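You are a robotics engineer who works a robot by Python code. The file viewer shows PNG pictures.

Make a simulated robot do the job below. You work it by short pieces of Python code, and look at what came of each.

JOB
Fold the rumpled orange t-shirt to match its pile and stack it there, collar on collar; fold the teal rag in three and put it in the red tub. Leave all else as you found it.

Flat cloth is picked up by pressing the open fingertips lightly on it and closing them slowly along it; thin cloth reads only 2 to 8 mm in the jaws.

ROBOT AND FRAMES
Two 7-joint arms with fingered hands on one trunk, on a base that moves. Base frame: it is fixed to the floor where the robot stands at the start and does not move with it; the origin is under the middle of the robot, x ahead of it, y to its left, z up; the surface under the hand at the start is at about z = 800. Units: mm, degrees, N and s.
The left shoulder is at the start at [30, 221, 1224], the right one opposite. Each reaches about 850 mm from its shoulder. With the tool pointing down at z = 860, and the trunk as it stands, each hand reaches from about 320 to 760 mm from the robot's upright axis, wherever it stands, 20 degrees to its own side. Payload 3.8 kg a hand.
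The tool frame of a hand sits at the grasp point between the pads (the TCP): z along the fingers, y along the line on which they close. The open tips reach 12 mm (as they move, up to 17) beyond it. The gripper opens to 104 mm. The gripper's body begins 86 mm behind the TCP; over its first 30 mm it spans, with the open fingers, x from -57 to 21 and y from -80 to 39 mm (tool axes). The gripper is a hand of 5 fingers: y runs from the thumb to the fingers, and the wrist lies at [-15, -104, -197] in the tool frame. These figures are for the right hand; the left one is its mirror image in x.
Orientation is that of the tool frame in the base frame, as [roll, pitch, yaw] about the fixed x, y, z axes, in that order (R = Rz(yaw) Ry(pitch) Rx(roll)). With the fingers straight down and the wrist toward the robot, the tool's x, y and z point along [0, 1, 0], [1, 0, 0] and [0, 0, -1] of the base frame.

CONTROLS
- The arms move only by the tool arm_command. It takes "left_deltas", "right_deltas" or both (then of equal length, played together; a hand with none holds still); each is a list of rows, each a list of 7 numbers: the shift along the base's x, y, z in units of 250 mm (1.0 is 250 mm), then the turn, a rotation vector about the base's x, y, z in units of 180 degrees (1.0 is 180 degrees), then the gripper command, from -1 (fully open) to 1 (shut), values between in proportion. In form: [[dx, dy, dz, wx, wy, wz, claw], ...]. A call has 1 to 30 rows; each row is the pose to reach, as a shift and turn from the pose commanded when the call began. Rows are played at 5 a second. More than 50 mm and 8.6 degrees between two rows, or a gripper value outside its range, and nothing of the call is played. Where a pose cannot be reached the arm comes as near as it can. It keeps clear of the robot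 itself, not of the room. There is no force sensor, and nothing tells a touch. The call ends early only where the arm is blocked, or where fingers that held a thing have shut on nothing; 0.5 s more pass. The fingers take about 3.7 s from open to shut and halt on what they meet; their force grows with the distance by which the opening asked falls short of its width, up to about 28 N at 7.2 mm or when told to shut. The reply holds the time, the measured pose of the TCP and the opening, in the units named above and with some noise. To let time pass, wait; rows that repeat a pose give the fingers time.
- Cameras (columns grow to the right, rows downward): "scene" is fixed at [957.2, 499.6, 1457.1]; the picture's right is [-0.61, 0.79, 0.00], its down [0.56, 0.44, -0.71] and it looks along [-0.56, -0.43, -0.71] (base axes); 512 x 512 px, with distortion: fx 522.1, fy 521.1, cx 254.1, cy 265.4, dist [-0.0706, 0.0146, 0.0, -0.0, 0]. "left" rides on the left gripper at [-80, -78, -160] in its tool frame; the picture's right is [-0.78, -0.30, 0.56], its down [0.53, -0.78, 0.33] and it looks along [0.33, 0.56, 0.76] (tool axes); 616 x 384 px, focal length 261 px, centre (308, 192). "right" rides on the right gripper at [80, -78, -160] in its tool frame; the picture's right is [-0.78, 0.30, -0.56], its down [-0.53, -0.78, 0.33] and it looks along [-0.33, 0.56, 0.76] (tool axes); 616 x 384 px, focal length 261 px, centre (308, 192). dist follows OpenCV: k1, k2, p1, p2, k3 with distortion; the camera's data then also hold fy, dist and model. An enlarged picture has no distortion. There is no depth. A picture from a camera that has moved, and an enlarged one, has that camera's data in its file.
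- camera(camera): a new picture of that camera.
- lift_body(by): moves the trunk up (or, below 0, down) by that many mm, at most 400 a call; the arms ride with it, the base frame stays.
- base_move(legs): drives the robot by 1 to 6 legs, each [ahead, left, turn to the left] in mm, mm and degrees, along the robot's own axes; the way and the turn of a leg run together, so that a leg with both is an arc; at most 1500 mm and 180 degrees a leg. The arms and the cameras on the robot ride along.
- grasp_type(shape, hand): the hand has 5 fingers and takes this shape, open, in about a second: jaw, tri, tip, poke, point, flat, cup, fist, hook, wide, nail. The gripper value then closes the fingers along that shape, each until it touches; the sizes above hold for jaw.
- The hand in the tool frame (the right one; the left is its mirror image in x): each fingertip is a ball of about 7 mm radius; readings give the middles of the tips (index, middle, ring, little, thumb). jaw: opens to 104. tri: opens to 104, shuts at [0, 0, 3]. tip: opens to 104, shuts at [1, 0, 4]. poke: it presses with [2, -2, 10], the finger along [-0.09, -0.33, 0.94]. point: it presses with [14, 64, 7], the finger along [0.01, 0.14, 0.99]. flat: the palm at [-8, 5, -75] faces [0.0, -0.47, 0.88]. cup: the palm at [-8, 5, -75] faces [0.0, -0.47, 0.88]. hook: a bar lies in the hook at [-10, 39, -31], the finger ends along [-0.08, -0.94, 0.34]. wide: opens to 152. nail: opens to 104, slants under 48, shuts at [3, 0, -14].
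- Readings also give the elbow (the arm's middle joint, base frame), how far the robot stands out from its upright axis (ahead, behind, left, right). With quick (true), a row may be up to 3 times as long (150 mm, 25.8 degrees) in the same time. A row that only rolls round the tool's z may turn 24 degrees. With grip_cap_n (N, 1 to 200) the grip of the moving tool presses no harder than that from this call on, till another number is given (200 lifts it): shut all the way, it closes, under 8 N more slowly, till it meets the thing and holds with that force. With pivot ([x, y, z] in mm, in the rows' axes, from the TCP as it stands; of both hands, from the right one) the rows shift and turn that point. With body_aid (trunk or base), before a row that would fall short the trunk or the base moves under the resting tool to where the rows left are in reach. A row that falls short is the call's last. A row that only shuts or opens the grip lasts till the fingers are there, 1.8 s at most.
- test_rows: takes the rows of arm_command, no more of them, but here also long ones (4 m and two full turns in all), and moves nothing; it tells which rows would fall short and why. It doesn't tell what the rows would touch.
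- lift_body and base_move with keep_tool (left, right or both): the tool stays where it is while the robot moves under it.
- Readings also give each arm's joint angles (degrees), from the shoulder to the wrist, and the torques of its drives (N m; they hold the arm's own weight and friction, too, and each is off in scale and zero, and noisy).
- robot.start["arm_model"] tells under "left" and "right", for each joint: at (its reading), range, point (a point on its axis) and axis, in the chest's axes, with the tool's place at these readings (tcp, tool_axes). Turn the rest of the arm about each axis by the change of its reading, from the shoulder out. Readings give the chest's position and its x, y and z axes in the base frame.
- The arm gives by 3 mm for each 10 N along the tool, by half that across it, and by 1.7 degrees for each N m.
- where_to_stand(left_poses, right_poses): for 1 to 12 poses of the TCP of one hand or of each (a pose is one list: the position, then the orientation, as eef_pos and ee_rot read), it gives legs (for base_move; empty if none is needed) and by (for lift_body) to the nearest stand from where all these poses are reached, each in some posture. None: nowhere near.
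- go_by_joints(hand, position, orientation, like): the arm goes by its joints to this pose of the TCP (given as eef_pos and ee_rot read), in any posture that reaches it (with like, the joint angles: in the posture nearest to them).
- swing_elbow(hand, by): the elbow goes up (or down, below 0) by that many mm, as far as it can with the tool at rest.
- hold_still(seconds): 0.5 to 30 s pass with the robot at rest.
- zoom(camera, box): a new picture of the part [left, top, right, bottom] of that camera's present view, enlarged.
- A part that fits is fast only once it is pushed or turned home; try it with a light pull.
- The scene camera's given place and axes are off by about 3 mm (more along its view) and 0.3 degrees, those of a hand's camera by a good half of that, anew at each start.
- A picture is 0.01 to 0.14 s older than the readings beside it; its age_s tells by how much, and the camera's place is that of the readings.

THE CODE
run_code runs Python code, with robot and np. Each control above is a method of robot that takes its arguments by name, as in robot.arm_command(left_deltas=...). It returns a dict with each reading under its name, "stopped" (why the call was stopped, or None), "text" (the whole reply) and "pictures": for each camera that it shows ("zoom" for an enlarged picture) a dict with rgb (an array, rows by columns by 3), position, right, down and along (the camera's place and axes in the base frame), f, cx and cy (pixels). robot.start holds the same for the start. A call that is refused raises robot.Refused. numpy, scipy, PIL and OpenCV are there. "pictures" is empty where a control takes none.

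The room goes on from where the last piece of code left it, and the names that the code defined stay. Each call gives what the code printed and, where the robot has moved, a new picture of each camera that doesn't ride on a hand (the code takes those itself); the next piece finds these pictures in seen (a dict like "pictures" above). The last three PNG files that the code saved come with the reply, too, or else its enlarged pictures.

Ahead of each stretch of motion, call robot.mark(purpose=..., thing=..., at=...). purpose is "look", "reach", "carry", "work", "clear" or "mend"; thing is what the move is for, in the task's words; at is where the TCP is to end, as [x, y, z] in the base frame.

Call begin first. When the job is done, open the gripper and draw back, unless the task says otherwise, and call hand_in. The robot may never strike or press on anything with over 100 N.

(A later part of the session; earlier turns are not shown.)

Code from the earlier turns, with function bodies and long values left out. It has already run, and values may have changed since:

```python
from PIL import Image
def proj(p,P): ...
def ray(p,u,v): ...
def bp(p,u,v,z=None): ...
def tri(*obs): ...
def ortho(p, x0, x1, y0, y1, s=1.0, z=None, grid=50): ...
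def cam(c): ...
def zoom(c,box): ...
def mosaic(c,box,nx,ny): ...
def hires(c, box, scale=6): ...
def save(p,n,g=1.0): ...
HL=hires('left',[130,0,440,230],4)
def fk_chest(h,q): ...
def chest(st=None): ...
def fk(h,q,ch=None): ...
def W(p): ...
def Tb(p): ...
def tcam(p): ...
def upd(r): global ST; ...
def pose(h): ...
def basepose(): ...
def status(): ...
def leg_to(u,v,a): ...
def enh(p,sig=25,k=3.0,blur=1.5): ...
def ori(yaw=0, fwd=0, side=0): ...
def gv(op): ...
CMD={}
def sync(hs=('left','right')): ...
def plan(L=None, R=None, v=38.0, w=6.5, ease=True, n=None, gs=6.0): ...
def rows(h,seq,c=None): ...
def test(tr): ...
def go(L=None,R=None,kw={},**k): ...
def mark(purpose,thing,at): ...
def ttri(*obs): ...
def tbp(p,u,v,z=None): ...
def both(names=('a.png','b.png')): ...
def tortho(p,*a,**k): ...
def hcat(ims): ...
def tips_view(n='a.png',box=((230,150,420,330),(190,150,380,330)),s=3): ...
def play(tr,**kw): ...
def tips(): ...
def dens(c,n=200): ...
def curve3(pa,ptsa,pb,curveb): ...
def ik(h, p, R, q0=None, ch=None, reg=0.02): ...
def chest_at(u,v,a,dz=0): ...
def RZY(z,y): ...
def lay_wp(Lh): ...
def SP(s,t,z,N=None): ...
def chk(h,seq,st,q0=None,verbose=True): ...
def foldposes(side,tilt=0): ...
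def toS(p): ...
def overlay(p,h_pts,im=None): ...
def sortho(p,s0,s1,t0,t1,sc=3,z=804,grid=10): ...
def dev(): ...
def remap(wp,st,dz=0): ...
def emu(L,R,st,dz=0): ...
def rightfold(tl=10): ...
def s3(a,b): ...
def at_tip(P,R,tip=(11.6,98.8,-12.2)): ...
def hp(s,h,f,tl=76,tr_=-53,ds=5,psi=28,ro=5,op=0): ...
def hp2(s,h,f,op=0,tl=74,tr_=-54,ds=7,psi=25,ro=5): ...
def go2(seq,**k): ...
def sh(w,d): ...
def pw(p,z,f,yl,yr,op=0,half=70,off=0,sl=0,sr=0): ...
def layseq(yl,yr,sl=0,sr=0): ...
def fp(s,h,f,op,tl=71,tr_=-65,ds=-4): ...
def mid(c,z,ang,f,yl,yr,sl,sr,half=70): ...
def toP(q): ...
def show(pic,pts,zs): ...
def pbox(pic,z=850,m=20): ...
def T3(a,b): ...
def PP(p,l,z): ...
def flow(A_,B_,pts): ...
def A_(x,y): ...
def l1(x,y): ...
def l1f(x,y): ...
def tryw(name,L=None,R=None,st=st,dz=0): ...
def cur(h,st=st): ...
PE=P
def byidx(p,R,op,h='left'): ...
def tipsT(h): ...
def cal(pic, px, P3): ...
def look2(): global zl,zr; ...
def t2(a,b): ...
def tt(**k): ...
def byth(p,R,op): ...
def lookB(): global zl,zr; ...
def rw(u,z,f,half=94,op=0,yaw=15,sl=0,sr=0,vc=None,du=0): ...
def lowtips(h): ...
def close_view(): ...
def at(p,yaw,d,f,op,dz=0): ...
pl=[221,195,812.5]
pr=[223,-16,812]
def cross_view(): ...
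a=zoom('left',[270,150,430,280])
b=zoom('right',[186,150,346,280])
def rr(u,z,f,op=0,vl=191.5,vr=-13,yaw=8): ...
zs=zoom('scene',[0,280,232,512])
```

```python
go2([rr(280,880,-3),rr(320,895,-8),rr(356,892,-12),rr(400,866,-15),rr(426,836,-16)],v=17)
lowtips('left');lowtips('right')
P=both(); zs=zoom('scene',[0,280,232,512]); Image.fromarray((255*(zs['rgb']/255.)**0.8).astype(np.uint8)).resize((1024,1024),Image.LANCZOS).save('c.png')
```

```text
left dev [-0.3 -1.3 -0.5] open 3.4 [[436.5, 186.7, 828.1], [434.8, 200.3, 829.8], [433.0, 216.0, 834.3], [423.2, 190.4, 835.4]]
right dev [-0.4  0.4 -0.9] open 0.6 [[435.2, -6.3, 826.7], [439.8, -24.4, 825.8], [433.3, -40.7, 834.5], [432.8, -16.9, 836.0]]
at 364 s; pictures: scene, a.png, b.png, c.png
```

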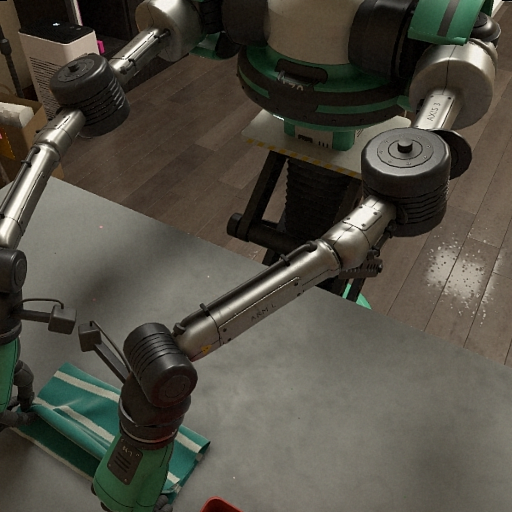

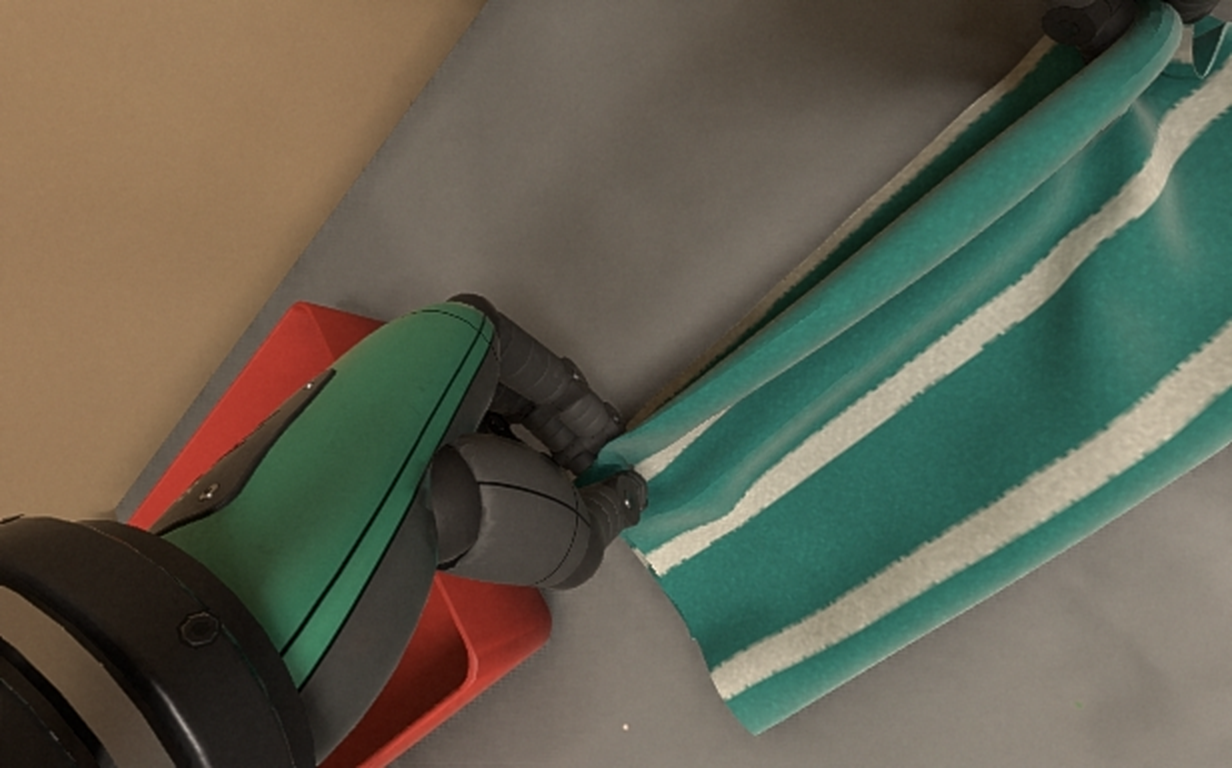

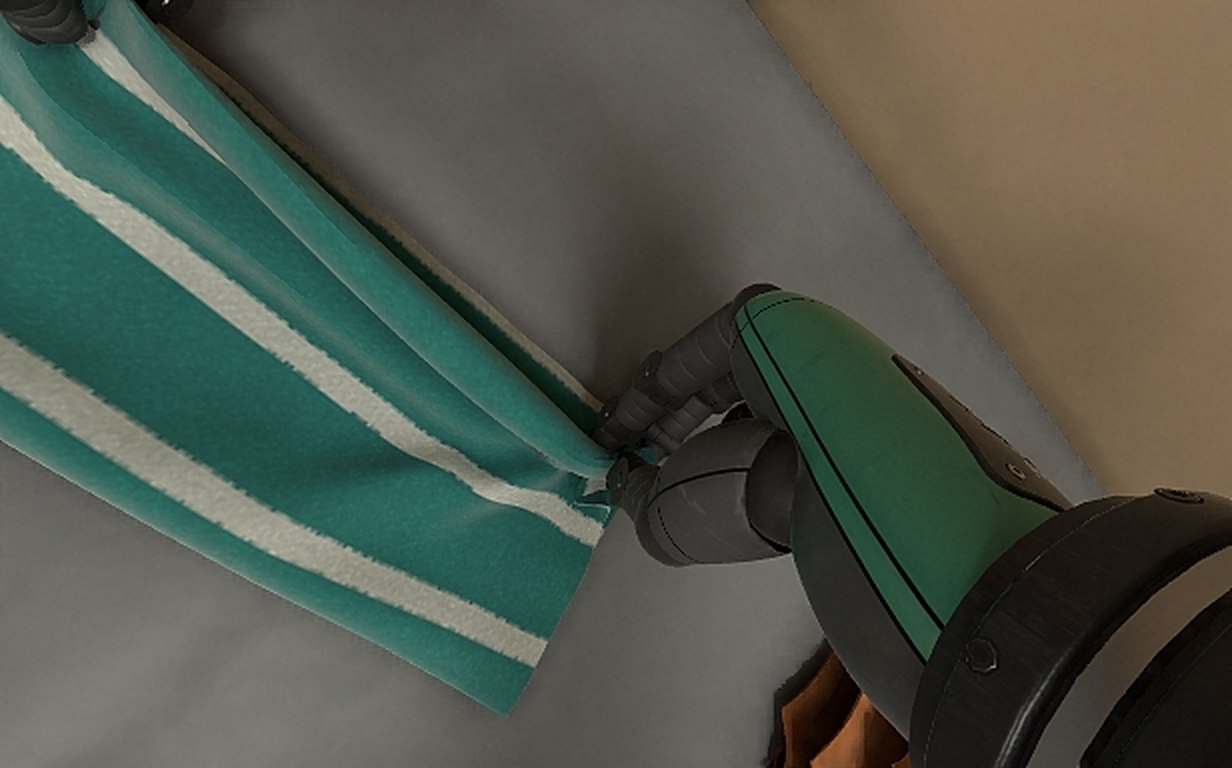

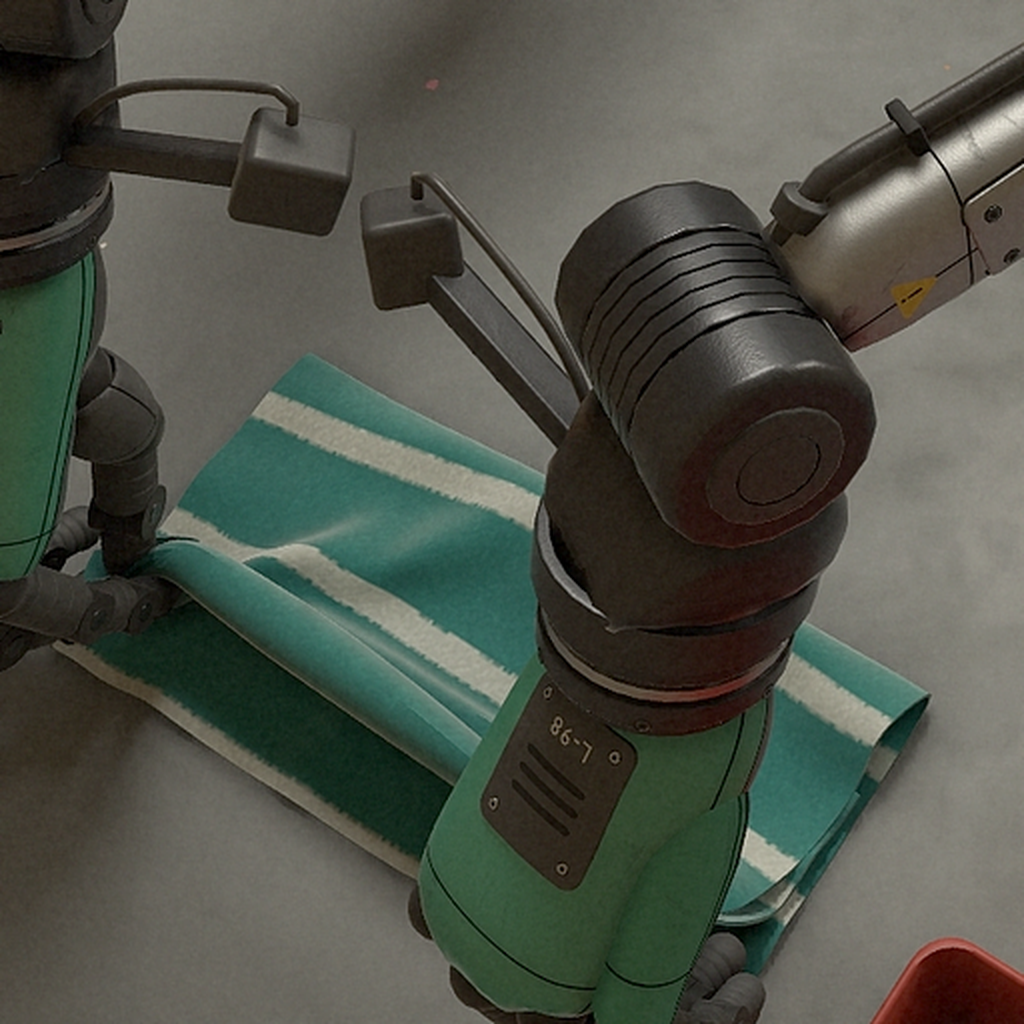

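```python
S=zs
for n,px,z_ in [('hinge r',(308,354),815),('hinge l',(928,695),815),('s5 r',(260,408),816),('s5 l',(880,733),818),('s4 r',(168,520),812),('s4 l',(790,868),814),('far r',(52,645),803),('far m',(410,868),803),('flap edge l',(860,795),807),('s6 l',(885,765),803)]:
    print(n,tbp(S,px[0]/2,px[1]/2,z_).round(1))
Image.fromarray(np.hstack([np.array(tortho(p,290,490,-70,260,2.7,z=812,grid=20)) for p in P])).save('a.png')
```

```text
hinge r [339.2 -32.1 815. ]
hinge l [332.7 220.6 815. ]
s5 r [363.5 -29.4 816. ]
s5 l [351.1 216.  818. ]
s4 r [408.1 -26.4 812. ]
s4 l [396.2 215.6 814. ]
far r [455.6 -30.2 803. ]
far m [450.1 116.2 803. ]
flap edge l [366.1 218.2 807. ]
s6 l [353.3 218.  803. ]
at 364 s; pictures: a.png
```

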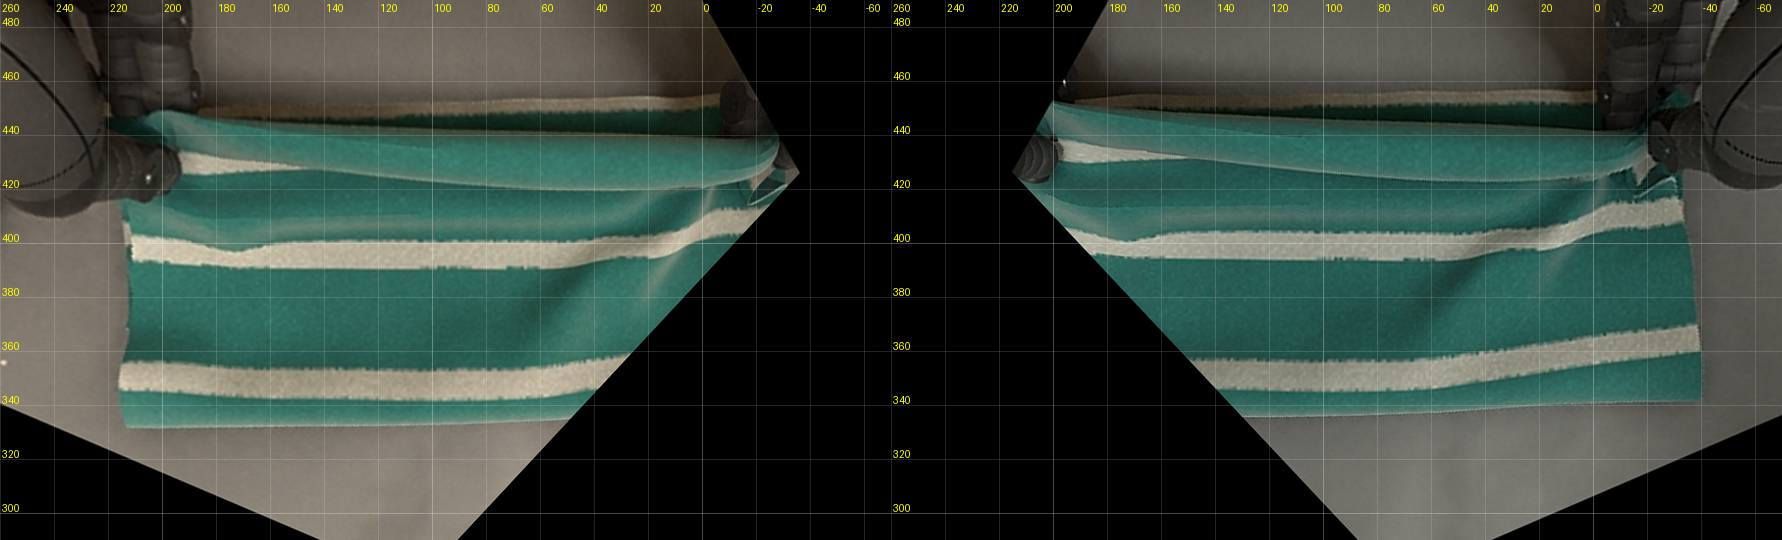

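```python
mark('clear','teal rag, second fold',[462,-14,860])
seq=[rr(428,836,-14,op=30),rr(462,840,-6,op=38),rr(466,868,-2,op=44),rr(440,900,0,op=54,vl=187,vr=-5,yaw=12),rr(385,880,0,op=62,vl=181,vr=3,yaw=16)]
tr=plan(L=[a for a,b in seq],R=[b for a,b in seq],v=18,gs=6); t=test(tr); print(t[:400])
if t.startswith('every'): play(tr)
status()
P=both(); zs=zoom('scene',[0,280,232,512]); Image.fromarray((255*(zs['rgb']/255.)**0.8).astype(np.uint8)).resize((1024,1024),Image.LANCZOS).save('c.png')
```

```text
every row is in reach
left [384.8 180.4 879. ] [-180.     0.    74.1] open 61.6 q [98.5, 33.3, -104.3, 81.4, 67.2, -46.7, 44.5] elbow [  50.  439. 1152.]
right [386.2   2.6 878.9] [179.9   0.  106. ] open 62.4 q [82.6, 31.1, -81.3, 80.0, 55.0, -58.1, 38.8] elbow [  49. -265. 1091.]
base [-254.4   83.6   -0. ] chest [-248.   81. 1160.] [0.9831, 0.1263, -0.1321] t 367.2 stopped None
at 367 s; pictures: scene, a.png, b.png, c.png
```

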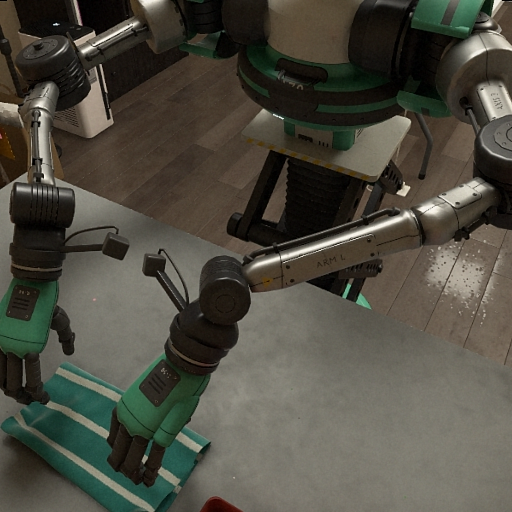

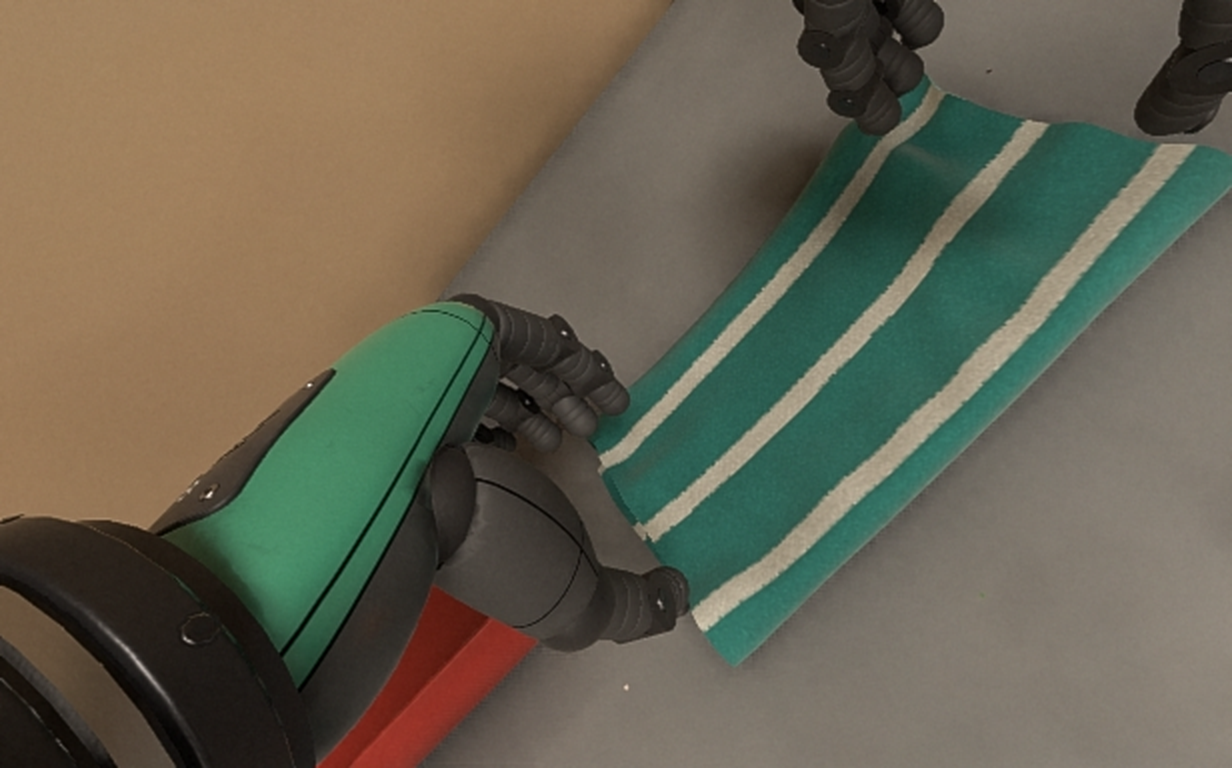

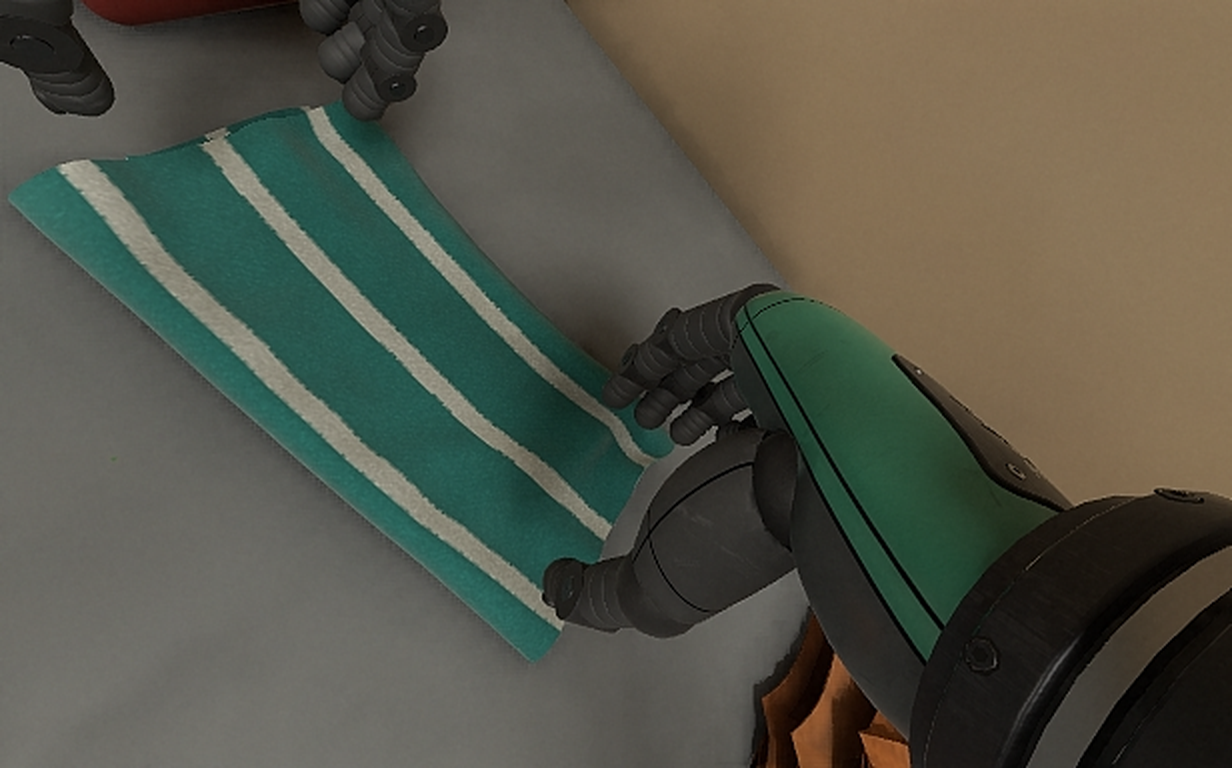

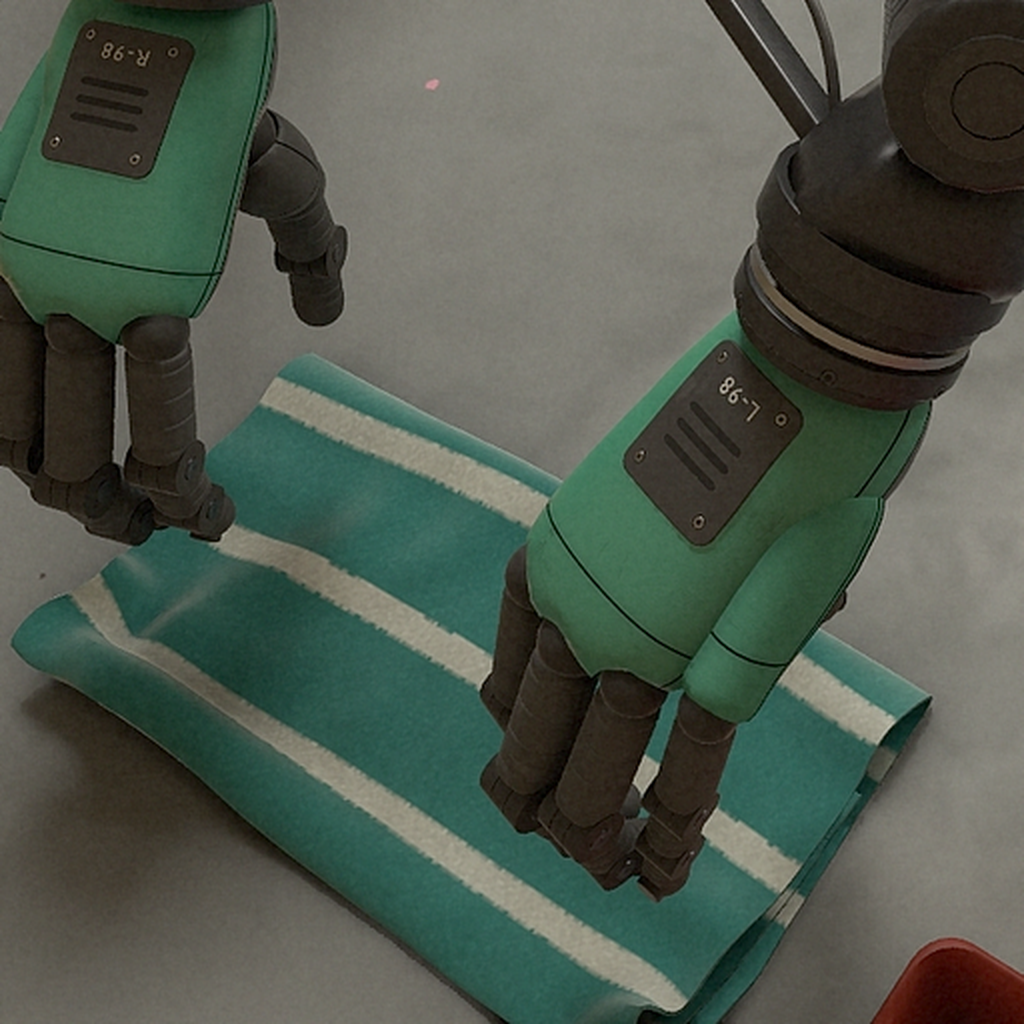

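```python
zl=zoom('left',[280,20,616,345]); zr=zoom('right',[0,30,350,345])
Image.fromarray(np.hstack([np.array(tortho(p,300,510,-70,260,2.7,z=812,grid=20)) for p in (P[0],P[1])])).save('a.png')
S=zs
print('far r corner',ttri((S,12/2,642/2),(P[1],675/2,447/2)))
print('s3 r',ttri((S,85/2,585/2),(P[1],650/2,462/2)),'s4 mid', tbp(S,420/2,630/2,810).round())
print('hinge r',ttri((S,310/2,354/2),(P[1],535/2,662/2)),'hinge l',ttri((S,930/2,697/2),(P[0],737/2,667/2)))
z=zoom('scene',[0,385,70,455]); z2=zoom('scene',[140,430,220,512])
Image.fromarray((255*(np.hstack([z['rgb'],z2['rgb']])/255.)**0.6).astype(np.uint8)).resize((1536,768),Image.LANCZOS).save('b.png')
# tub from the earlier left pictures
for n,a in [('near right',[(PE[0],567/2,98/2),(HL,768,122)]),('far left',[(PE[0],154/2,301/2),(HL,279,415)]),('far left',[(PE[0],154/2,301/2),(PE[1],675/2,133/2)]),('near right',[(PE[0],567/2,98/2),(PE[1],636/2,342/2)])]:
    print(n,ttri(*a))
Image.fromarray(np.hstack([np.array(tortho(p,380,650,240,640,2,z=857,grid=20)) for p in (HL,PE[0])])).save('c.png')
```

```text
far r corner (array([465.3, -33.3, 822.3]), array([4.5, 4.5]))
s3 r (array([441.8, -24.2, 828. ]), array([3.8, 3.8])) s4 mid [394.  70. 810.]
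hinge r (array([338.5, -37.8, 811.8]), array([3.6, 3.6])) hinge l (array([328. , 215.8, 799.6]), array([1.1, 1.1]))
near right (array([405.8, 269.1, 859.8]), array([1., 1.]))
far left (array([591.5, 593.9, 861. ]), array([1.9, 1.9]))
far left (array([583.7, 579.5, 870.8]), array([6.7, 6.7]))
near right (array([406.3, 267.7, 860.3]), array([1.1, 1.1]))
at 367 s; pictures: a.png, b.png, c.png
```

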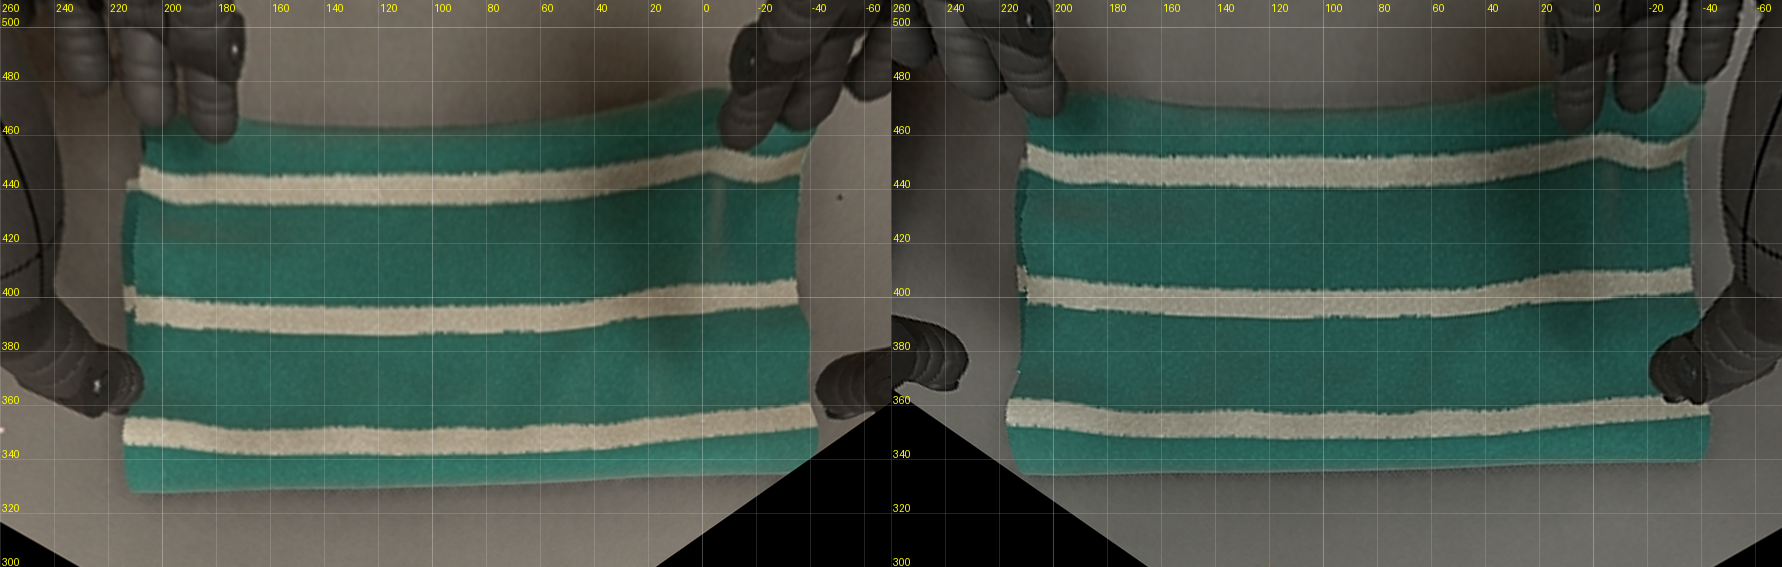

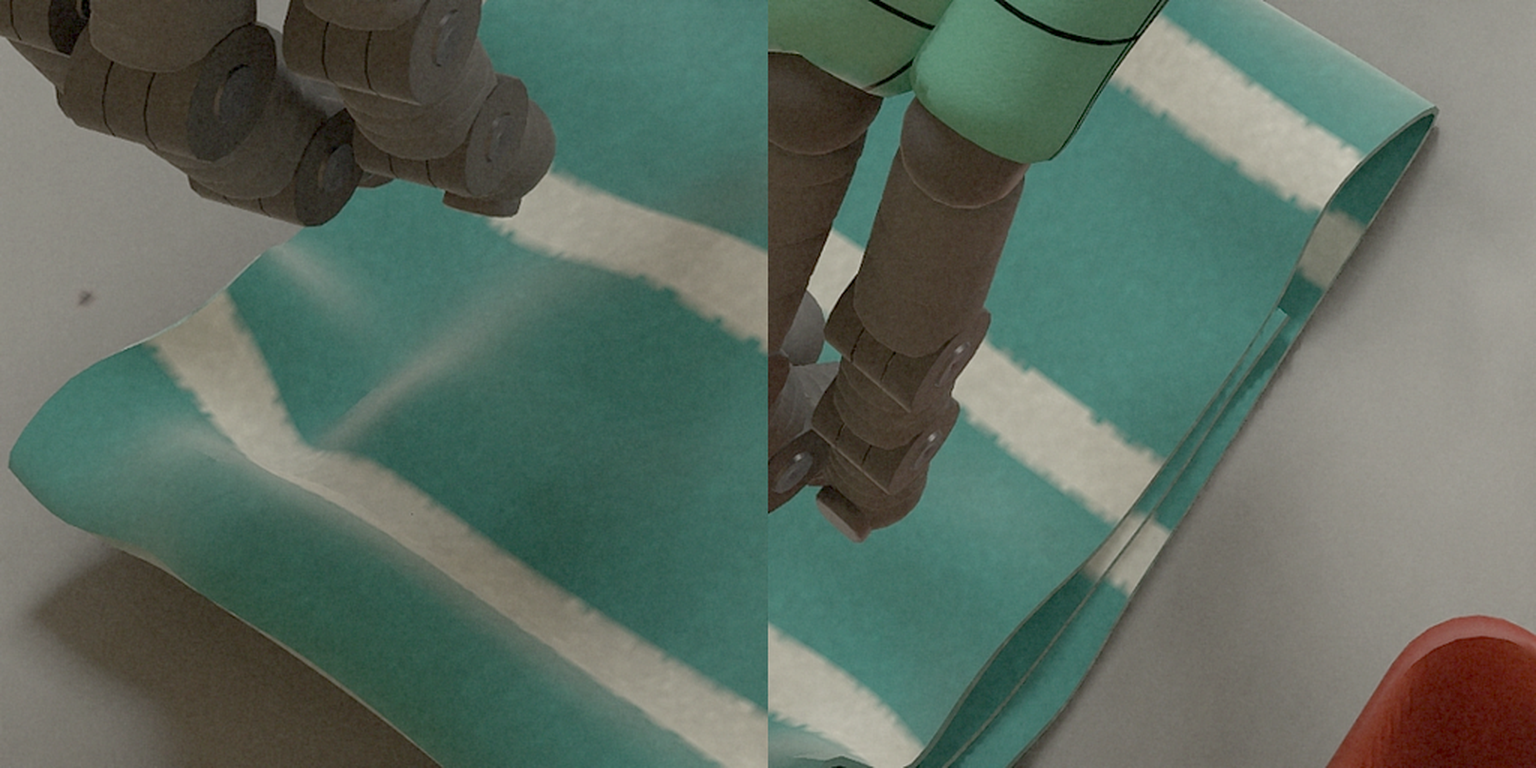

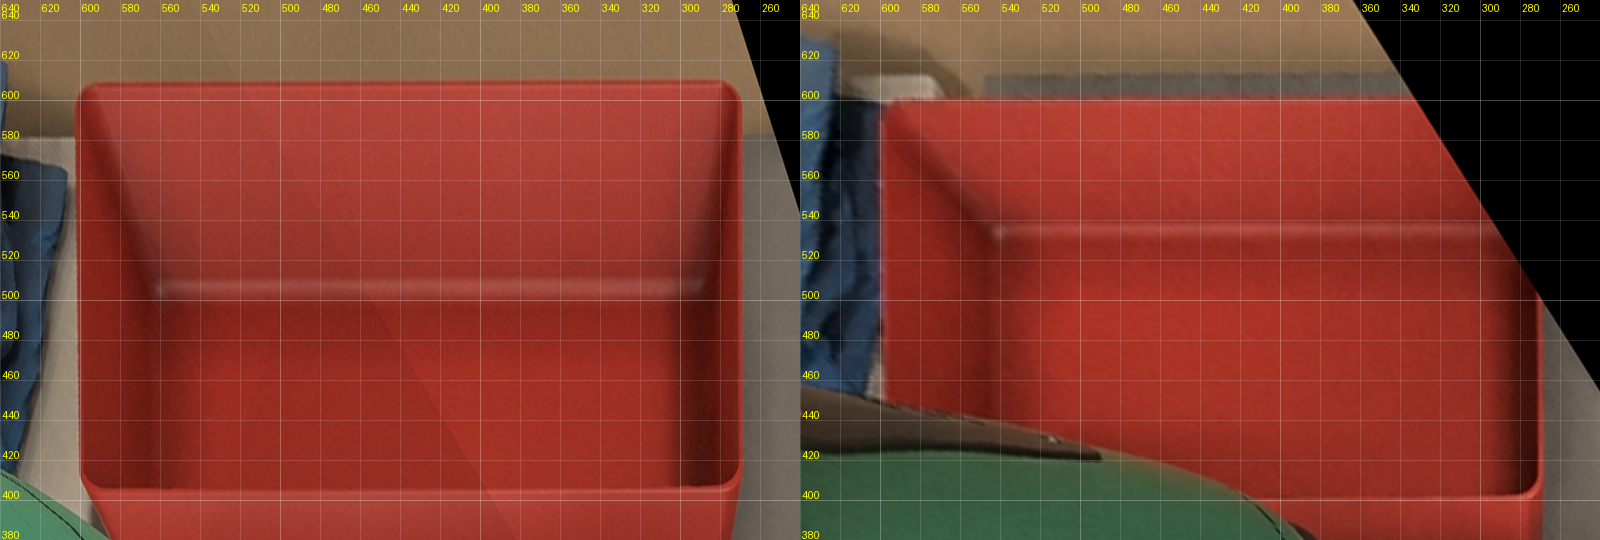

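```python
def tw(u,z,f,op=0,vc=434,half=89,yaw=16,du=0): return ([u+du,vc+half,z],ori(-yaw,f),op),([u-du,vc-half,z],ori(yaw,f),op)
seqT=[tw(470,975,20),tw(560,960,32),tw(562,900,32),tw(525,858,20),tw(488,822,3),tw(488,822,2,op=50),tw(480,930,5,op=50)]
for st in [(-262,340,8),(-255,370,5),(-250,400,3),(-270,434,0),(-245,330,10)]:
    print(st,emu([a for a,b in seqT],[b for a,b in seqT],st)[:330])
mark('reach','folded teal rag',[378,-1,816])
pl=[371,177,815.5]; pr=[378,-1,815.5]
go2([(at(pl,-16,0,2.5,48,20),at(pr,16,0,2.5,48,20)),(at(pl,-16,0,2.5,48),at(pr,16,0,2.5,48))],v=12)
lowtips('left');lowtips('right')
close_view()
```

```text
(-262, 340, 8) left hand would fall short: row 13, 14, 15, 16, 17, 18, 19, 20, 21, 22, 23, 24, 25, 26, 27, 28 (row 13: the arm is stretched; short by 12.0 mm and 2.0 degrees; another posture of the arm reaches the last pose; with body_aid the robot looks for a place from which the rows are in reach)
(-255, 370, 5) left hand would fall short: row 15, 23, 24, 25, 26 (row 15: the arm is stretched; short by 18.0 mm and 1.0 degrees; another posture of the arm reaches the last pose; with body_aid the robot looks for a place from which the rows are in reach)
(-250, 400, 3) every row is in reach
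(-270, 434, 0) left hand would fall short: row 15, 23, 24, 25, 26, 27 (row 15: the arm is stretched; short by 12.0 mm and 0.0 degrees; another posture of the arm reaches the last pose; with body_aid the robot looks for a place from which the rows are in reach)
right hand would fall short: row 15, 24, 25, 26 (row 15: the arm is stretched; short
(-245, 330, 10) left hand would fall short: row 14, 15, 16, 17, 18, 19, 20, 21, 22, 23, 24, 25, 26, 27 (row 14: the arm is stretched; short by 29.0 mm and 1.0 degrees; another posture of the arm reaches the last pose; with body_aid the robot looks for a place from which the rows are in reach)
left dev [ 0.1 -0.7 -0. ] open 48.7 [[399.4, 162.6, 812.6], [403.5, 178.3, 812.5], [410.0, 193.0, 816.4], [341.7, 184.1, 811.2]]
right dev [0.2 0.3 1.2] open 48.2 [[407.0, 13.2, 813.9], [411.5, -2.3, 813.9], [417.6, -18.9, 818.6], [347.6, -9.6, 812.1]]
at 369 s; pictures: scene, a.png
```

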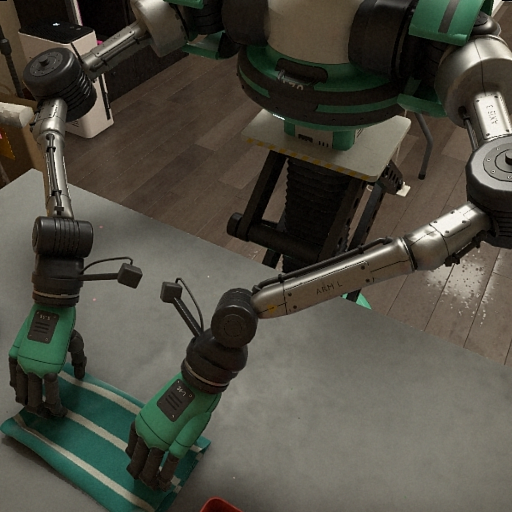

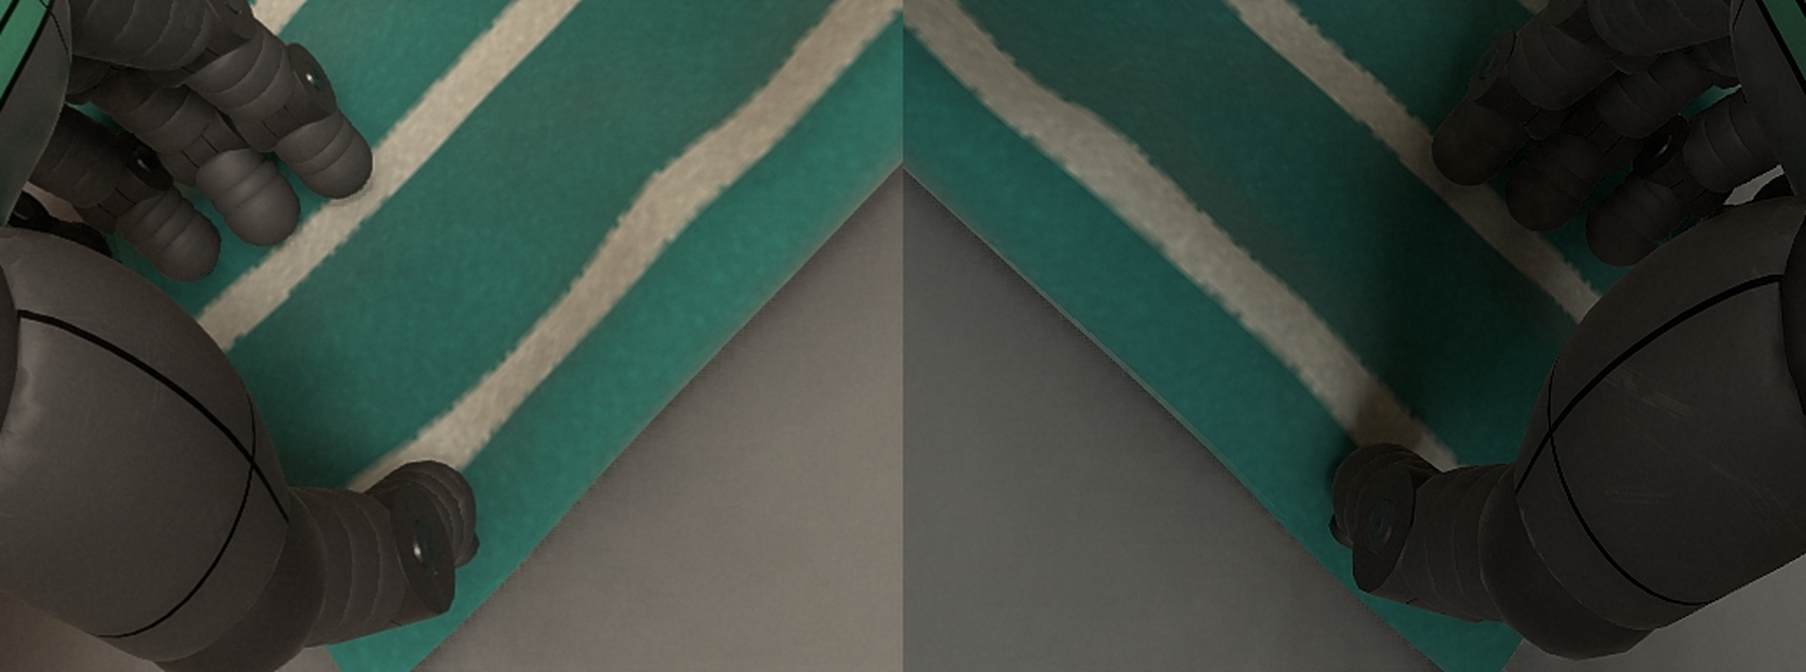

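```python
pl=[371,177,812.5]; pr=[378,-1,813.3]
play(plan(L=[at(pl,-16,0,2.5,48)],R=[at(pr,16,0,2.5,48)],n=2,ease=False))
lowtips('left');lowtips('right')
play(plan(L=[at(pl,-16,3,3,26,-0.4),at(pl,-16,6,4,0,-0.4)],R=[at(pr,16,3,3,26,-0.4),at(pr,16,6,4,0,-0.4)],gs=3.8,ease=False))
lowtips('left');lowtips('right')
cross_view(); close_view()
```

```text
left dev [-0.1 -1.1  3.2] open 48.2 [[399.2, 162.2, 812.8], [403.4, 177.8, 812.7], [409.8, 192.5, 816.6], [341.5, 183.6, 811.4]]
right dev [-0.   0.8  3.8] open 47.3 [[406.8, 13.8, 814.3], [411.2, -1.8, 814.2], [417.3, -18.4, 818.9], [348.6, -10.1, 812.8]]
left dev [-0.2 -0.7  2.2] open 7.6 [[386.3, 164.0, 811.4], [390.2, 182.4, 811.8], [390.8, 198.2, 813.8], [373.1, 173.8, 814.3]]
right dev [-0.9  1.2  2.7] open 9.5 [[394.4, 10.3, 812.3], [399.0, -4.4, 813.0], [398.6, -23.4, 815.8], [380.2, 2.1, 816.9]]
at 373 s; pictures: scene, b.png, a.png
```

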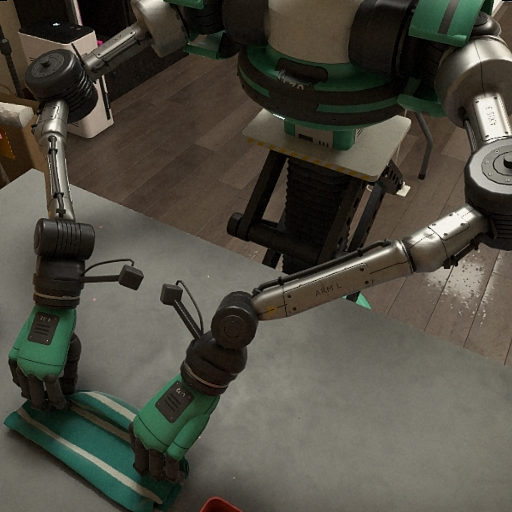

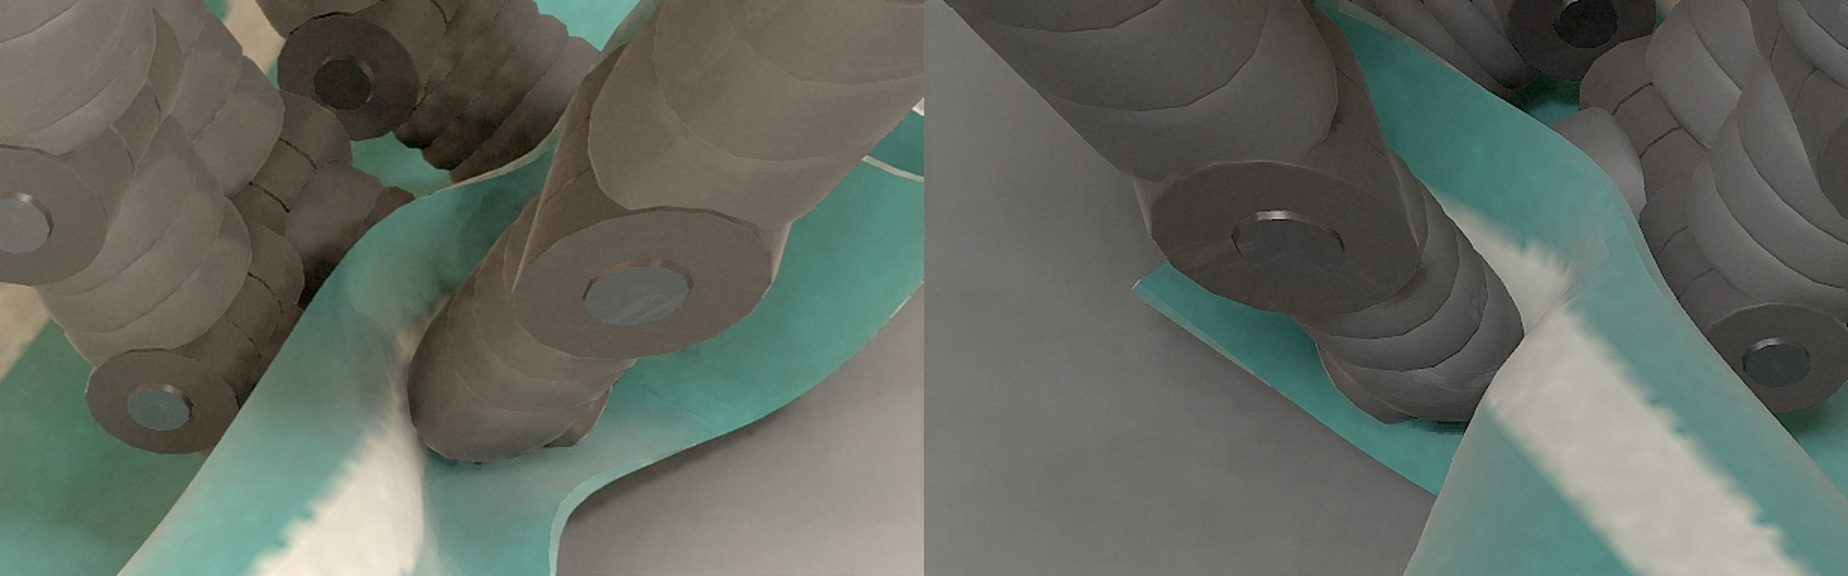

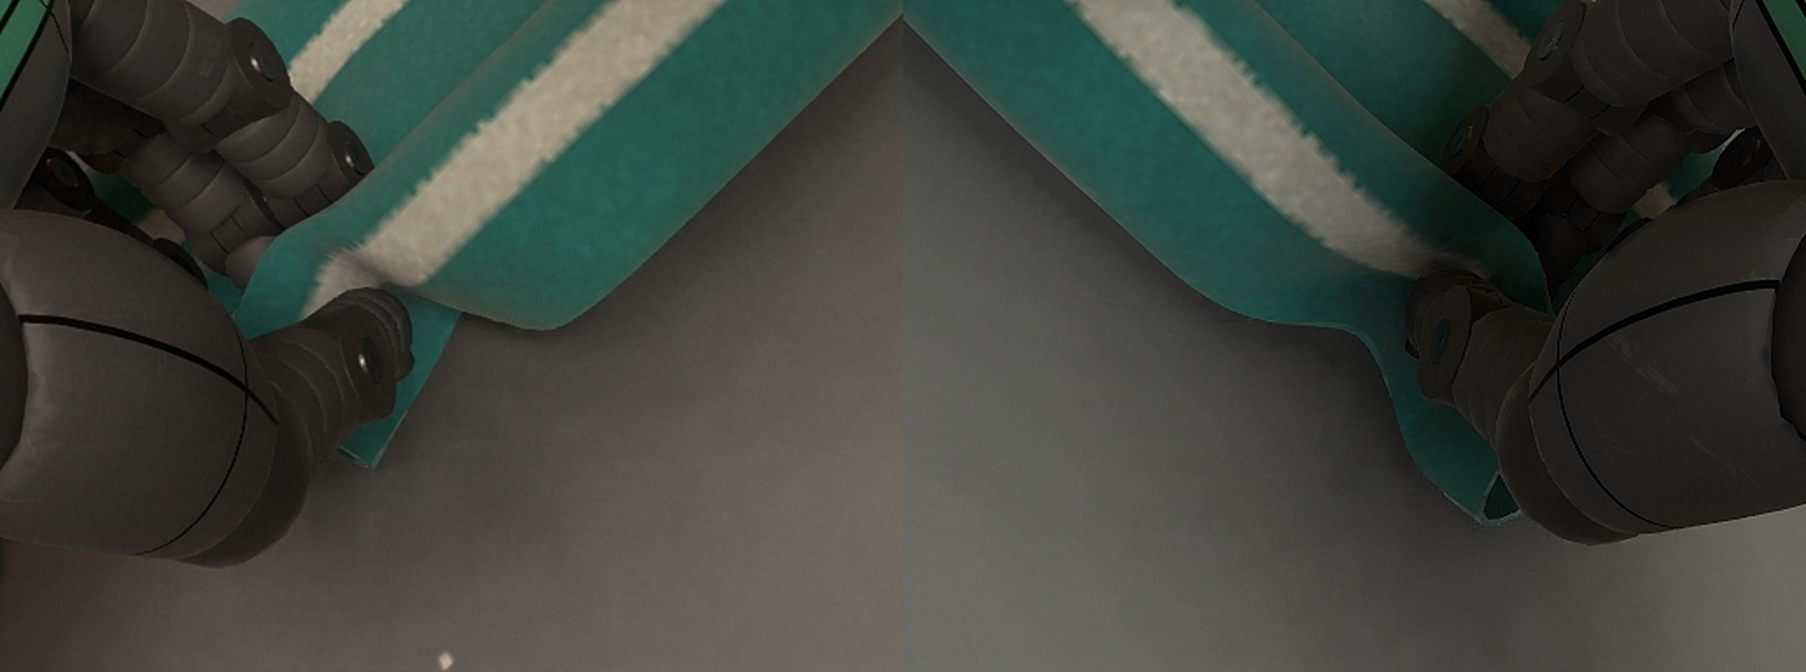

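```python
mark('carry','folded teal rag',[488,345,822])
vl=CMD['left'][0][1]; vr=CMD['right'][0][1]; HT=(vl-vr)/2; vc0=(vl+vr)/2; DU=(CMD['left'][0][0]-CMD['right'][0][0])/2; print(HT,vc0,DU)
go2([tw(398,858,8,vc=vc0,half=HT,du=DU),tw(435,910,14,vc=vc0,half=HT,du=DU/2),tw(455,975,20,vc=vc0,half=HT)],v=18)
status()
P=both(); zs=zoom('scene',[0,280,232,512]); Image.fromarray((255*(zs['rgb']/255.)**0.7).astype(np.uint8)).resize((1024,1024),Image.LANCZOS).save('c.png')
```

```text
87.34617586509802 88.0 -3.5
left [455.4 175.2 974.5] [1.599e+02 1.000e-01 7.400e+01] open 6.4 q [101.7, 34.4, -100.9, 80.0, 52.2, -36.6, 53.2] elbow [  48.  443. 1167.]
right [4.550e+02 6.000e-01 9.746e+02] [160.3   0.  105.8] open 5.0 q [86.8, 32.7, -78.8, 79.5, 45.0, -46.3, 43.3] elbow [  50. -273. 1111.]
base [-254.4   83.6   -0. ] chest [-248.   81. 1159.] [0.983, 0.1262, -0.1333] t 376.3 stopped None
at 377 s; pictures: scene, a.png, b.png, c.png
```

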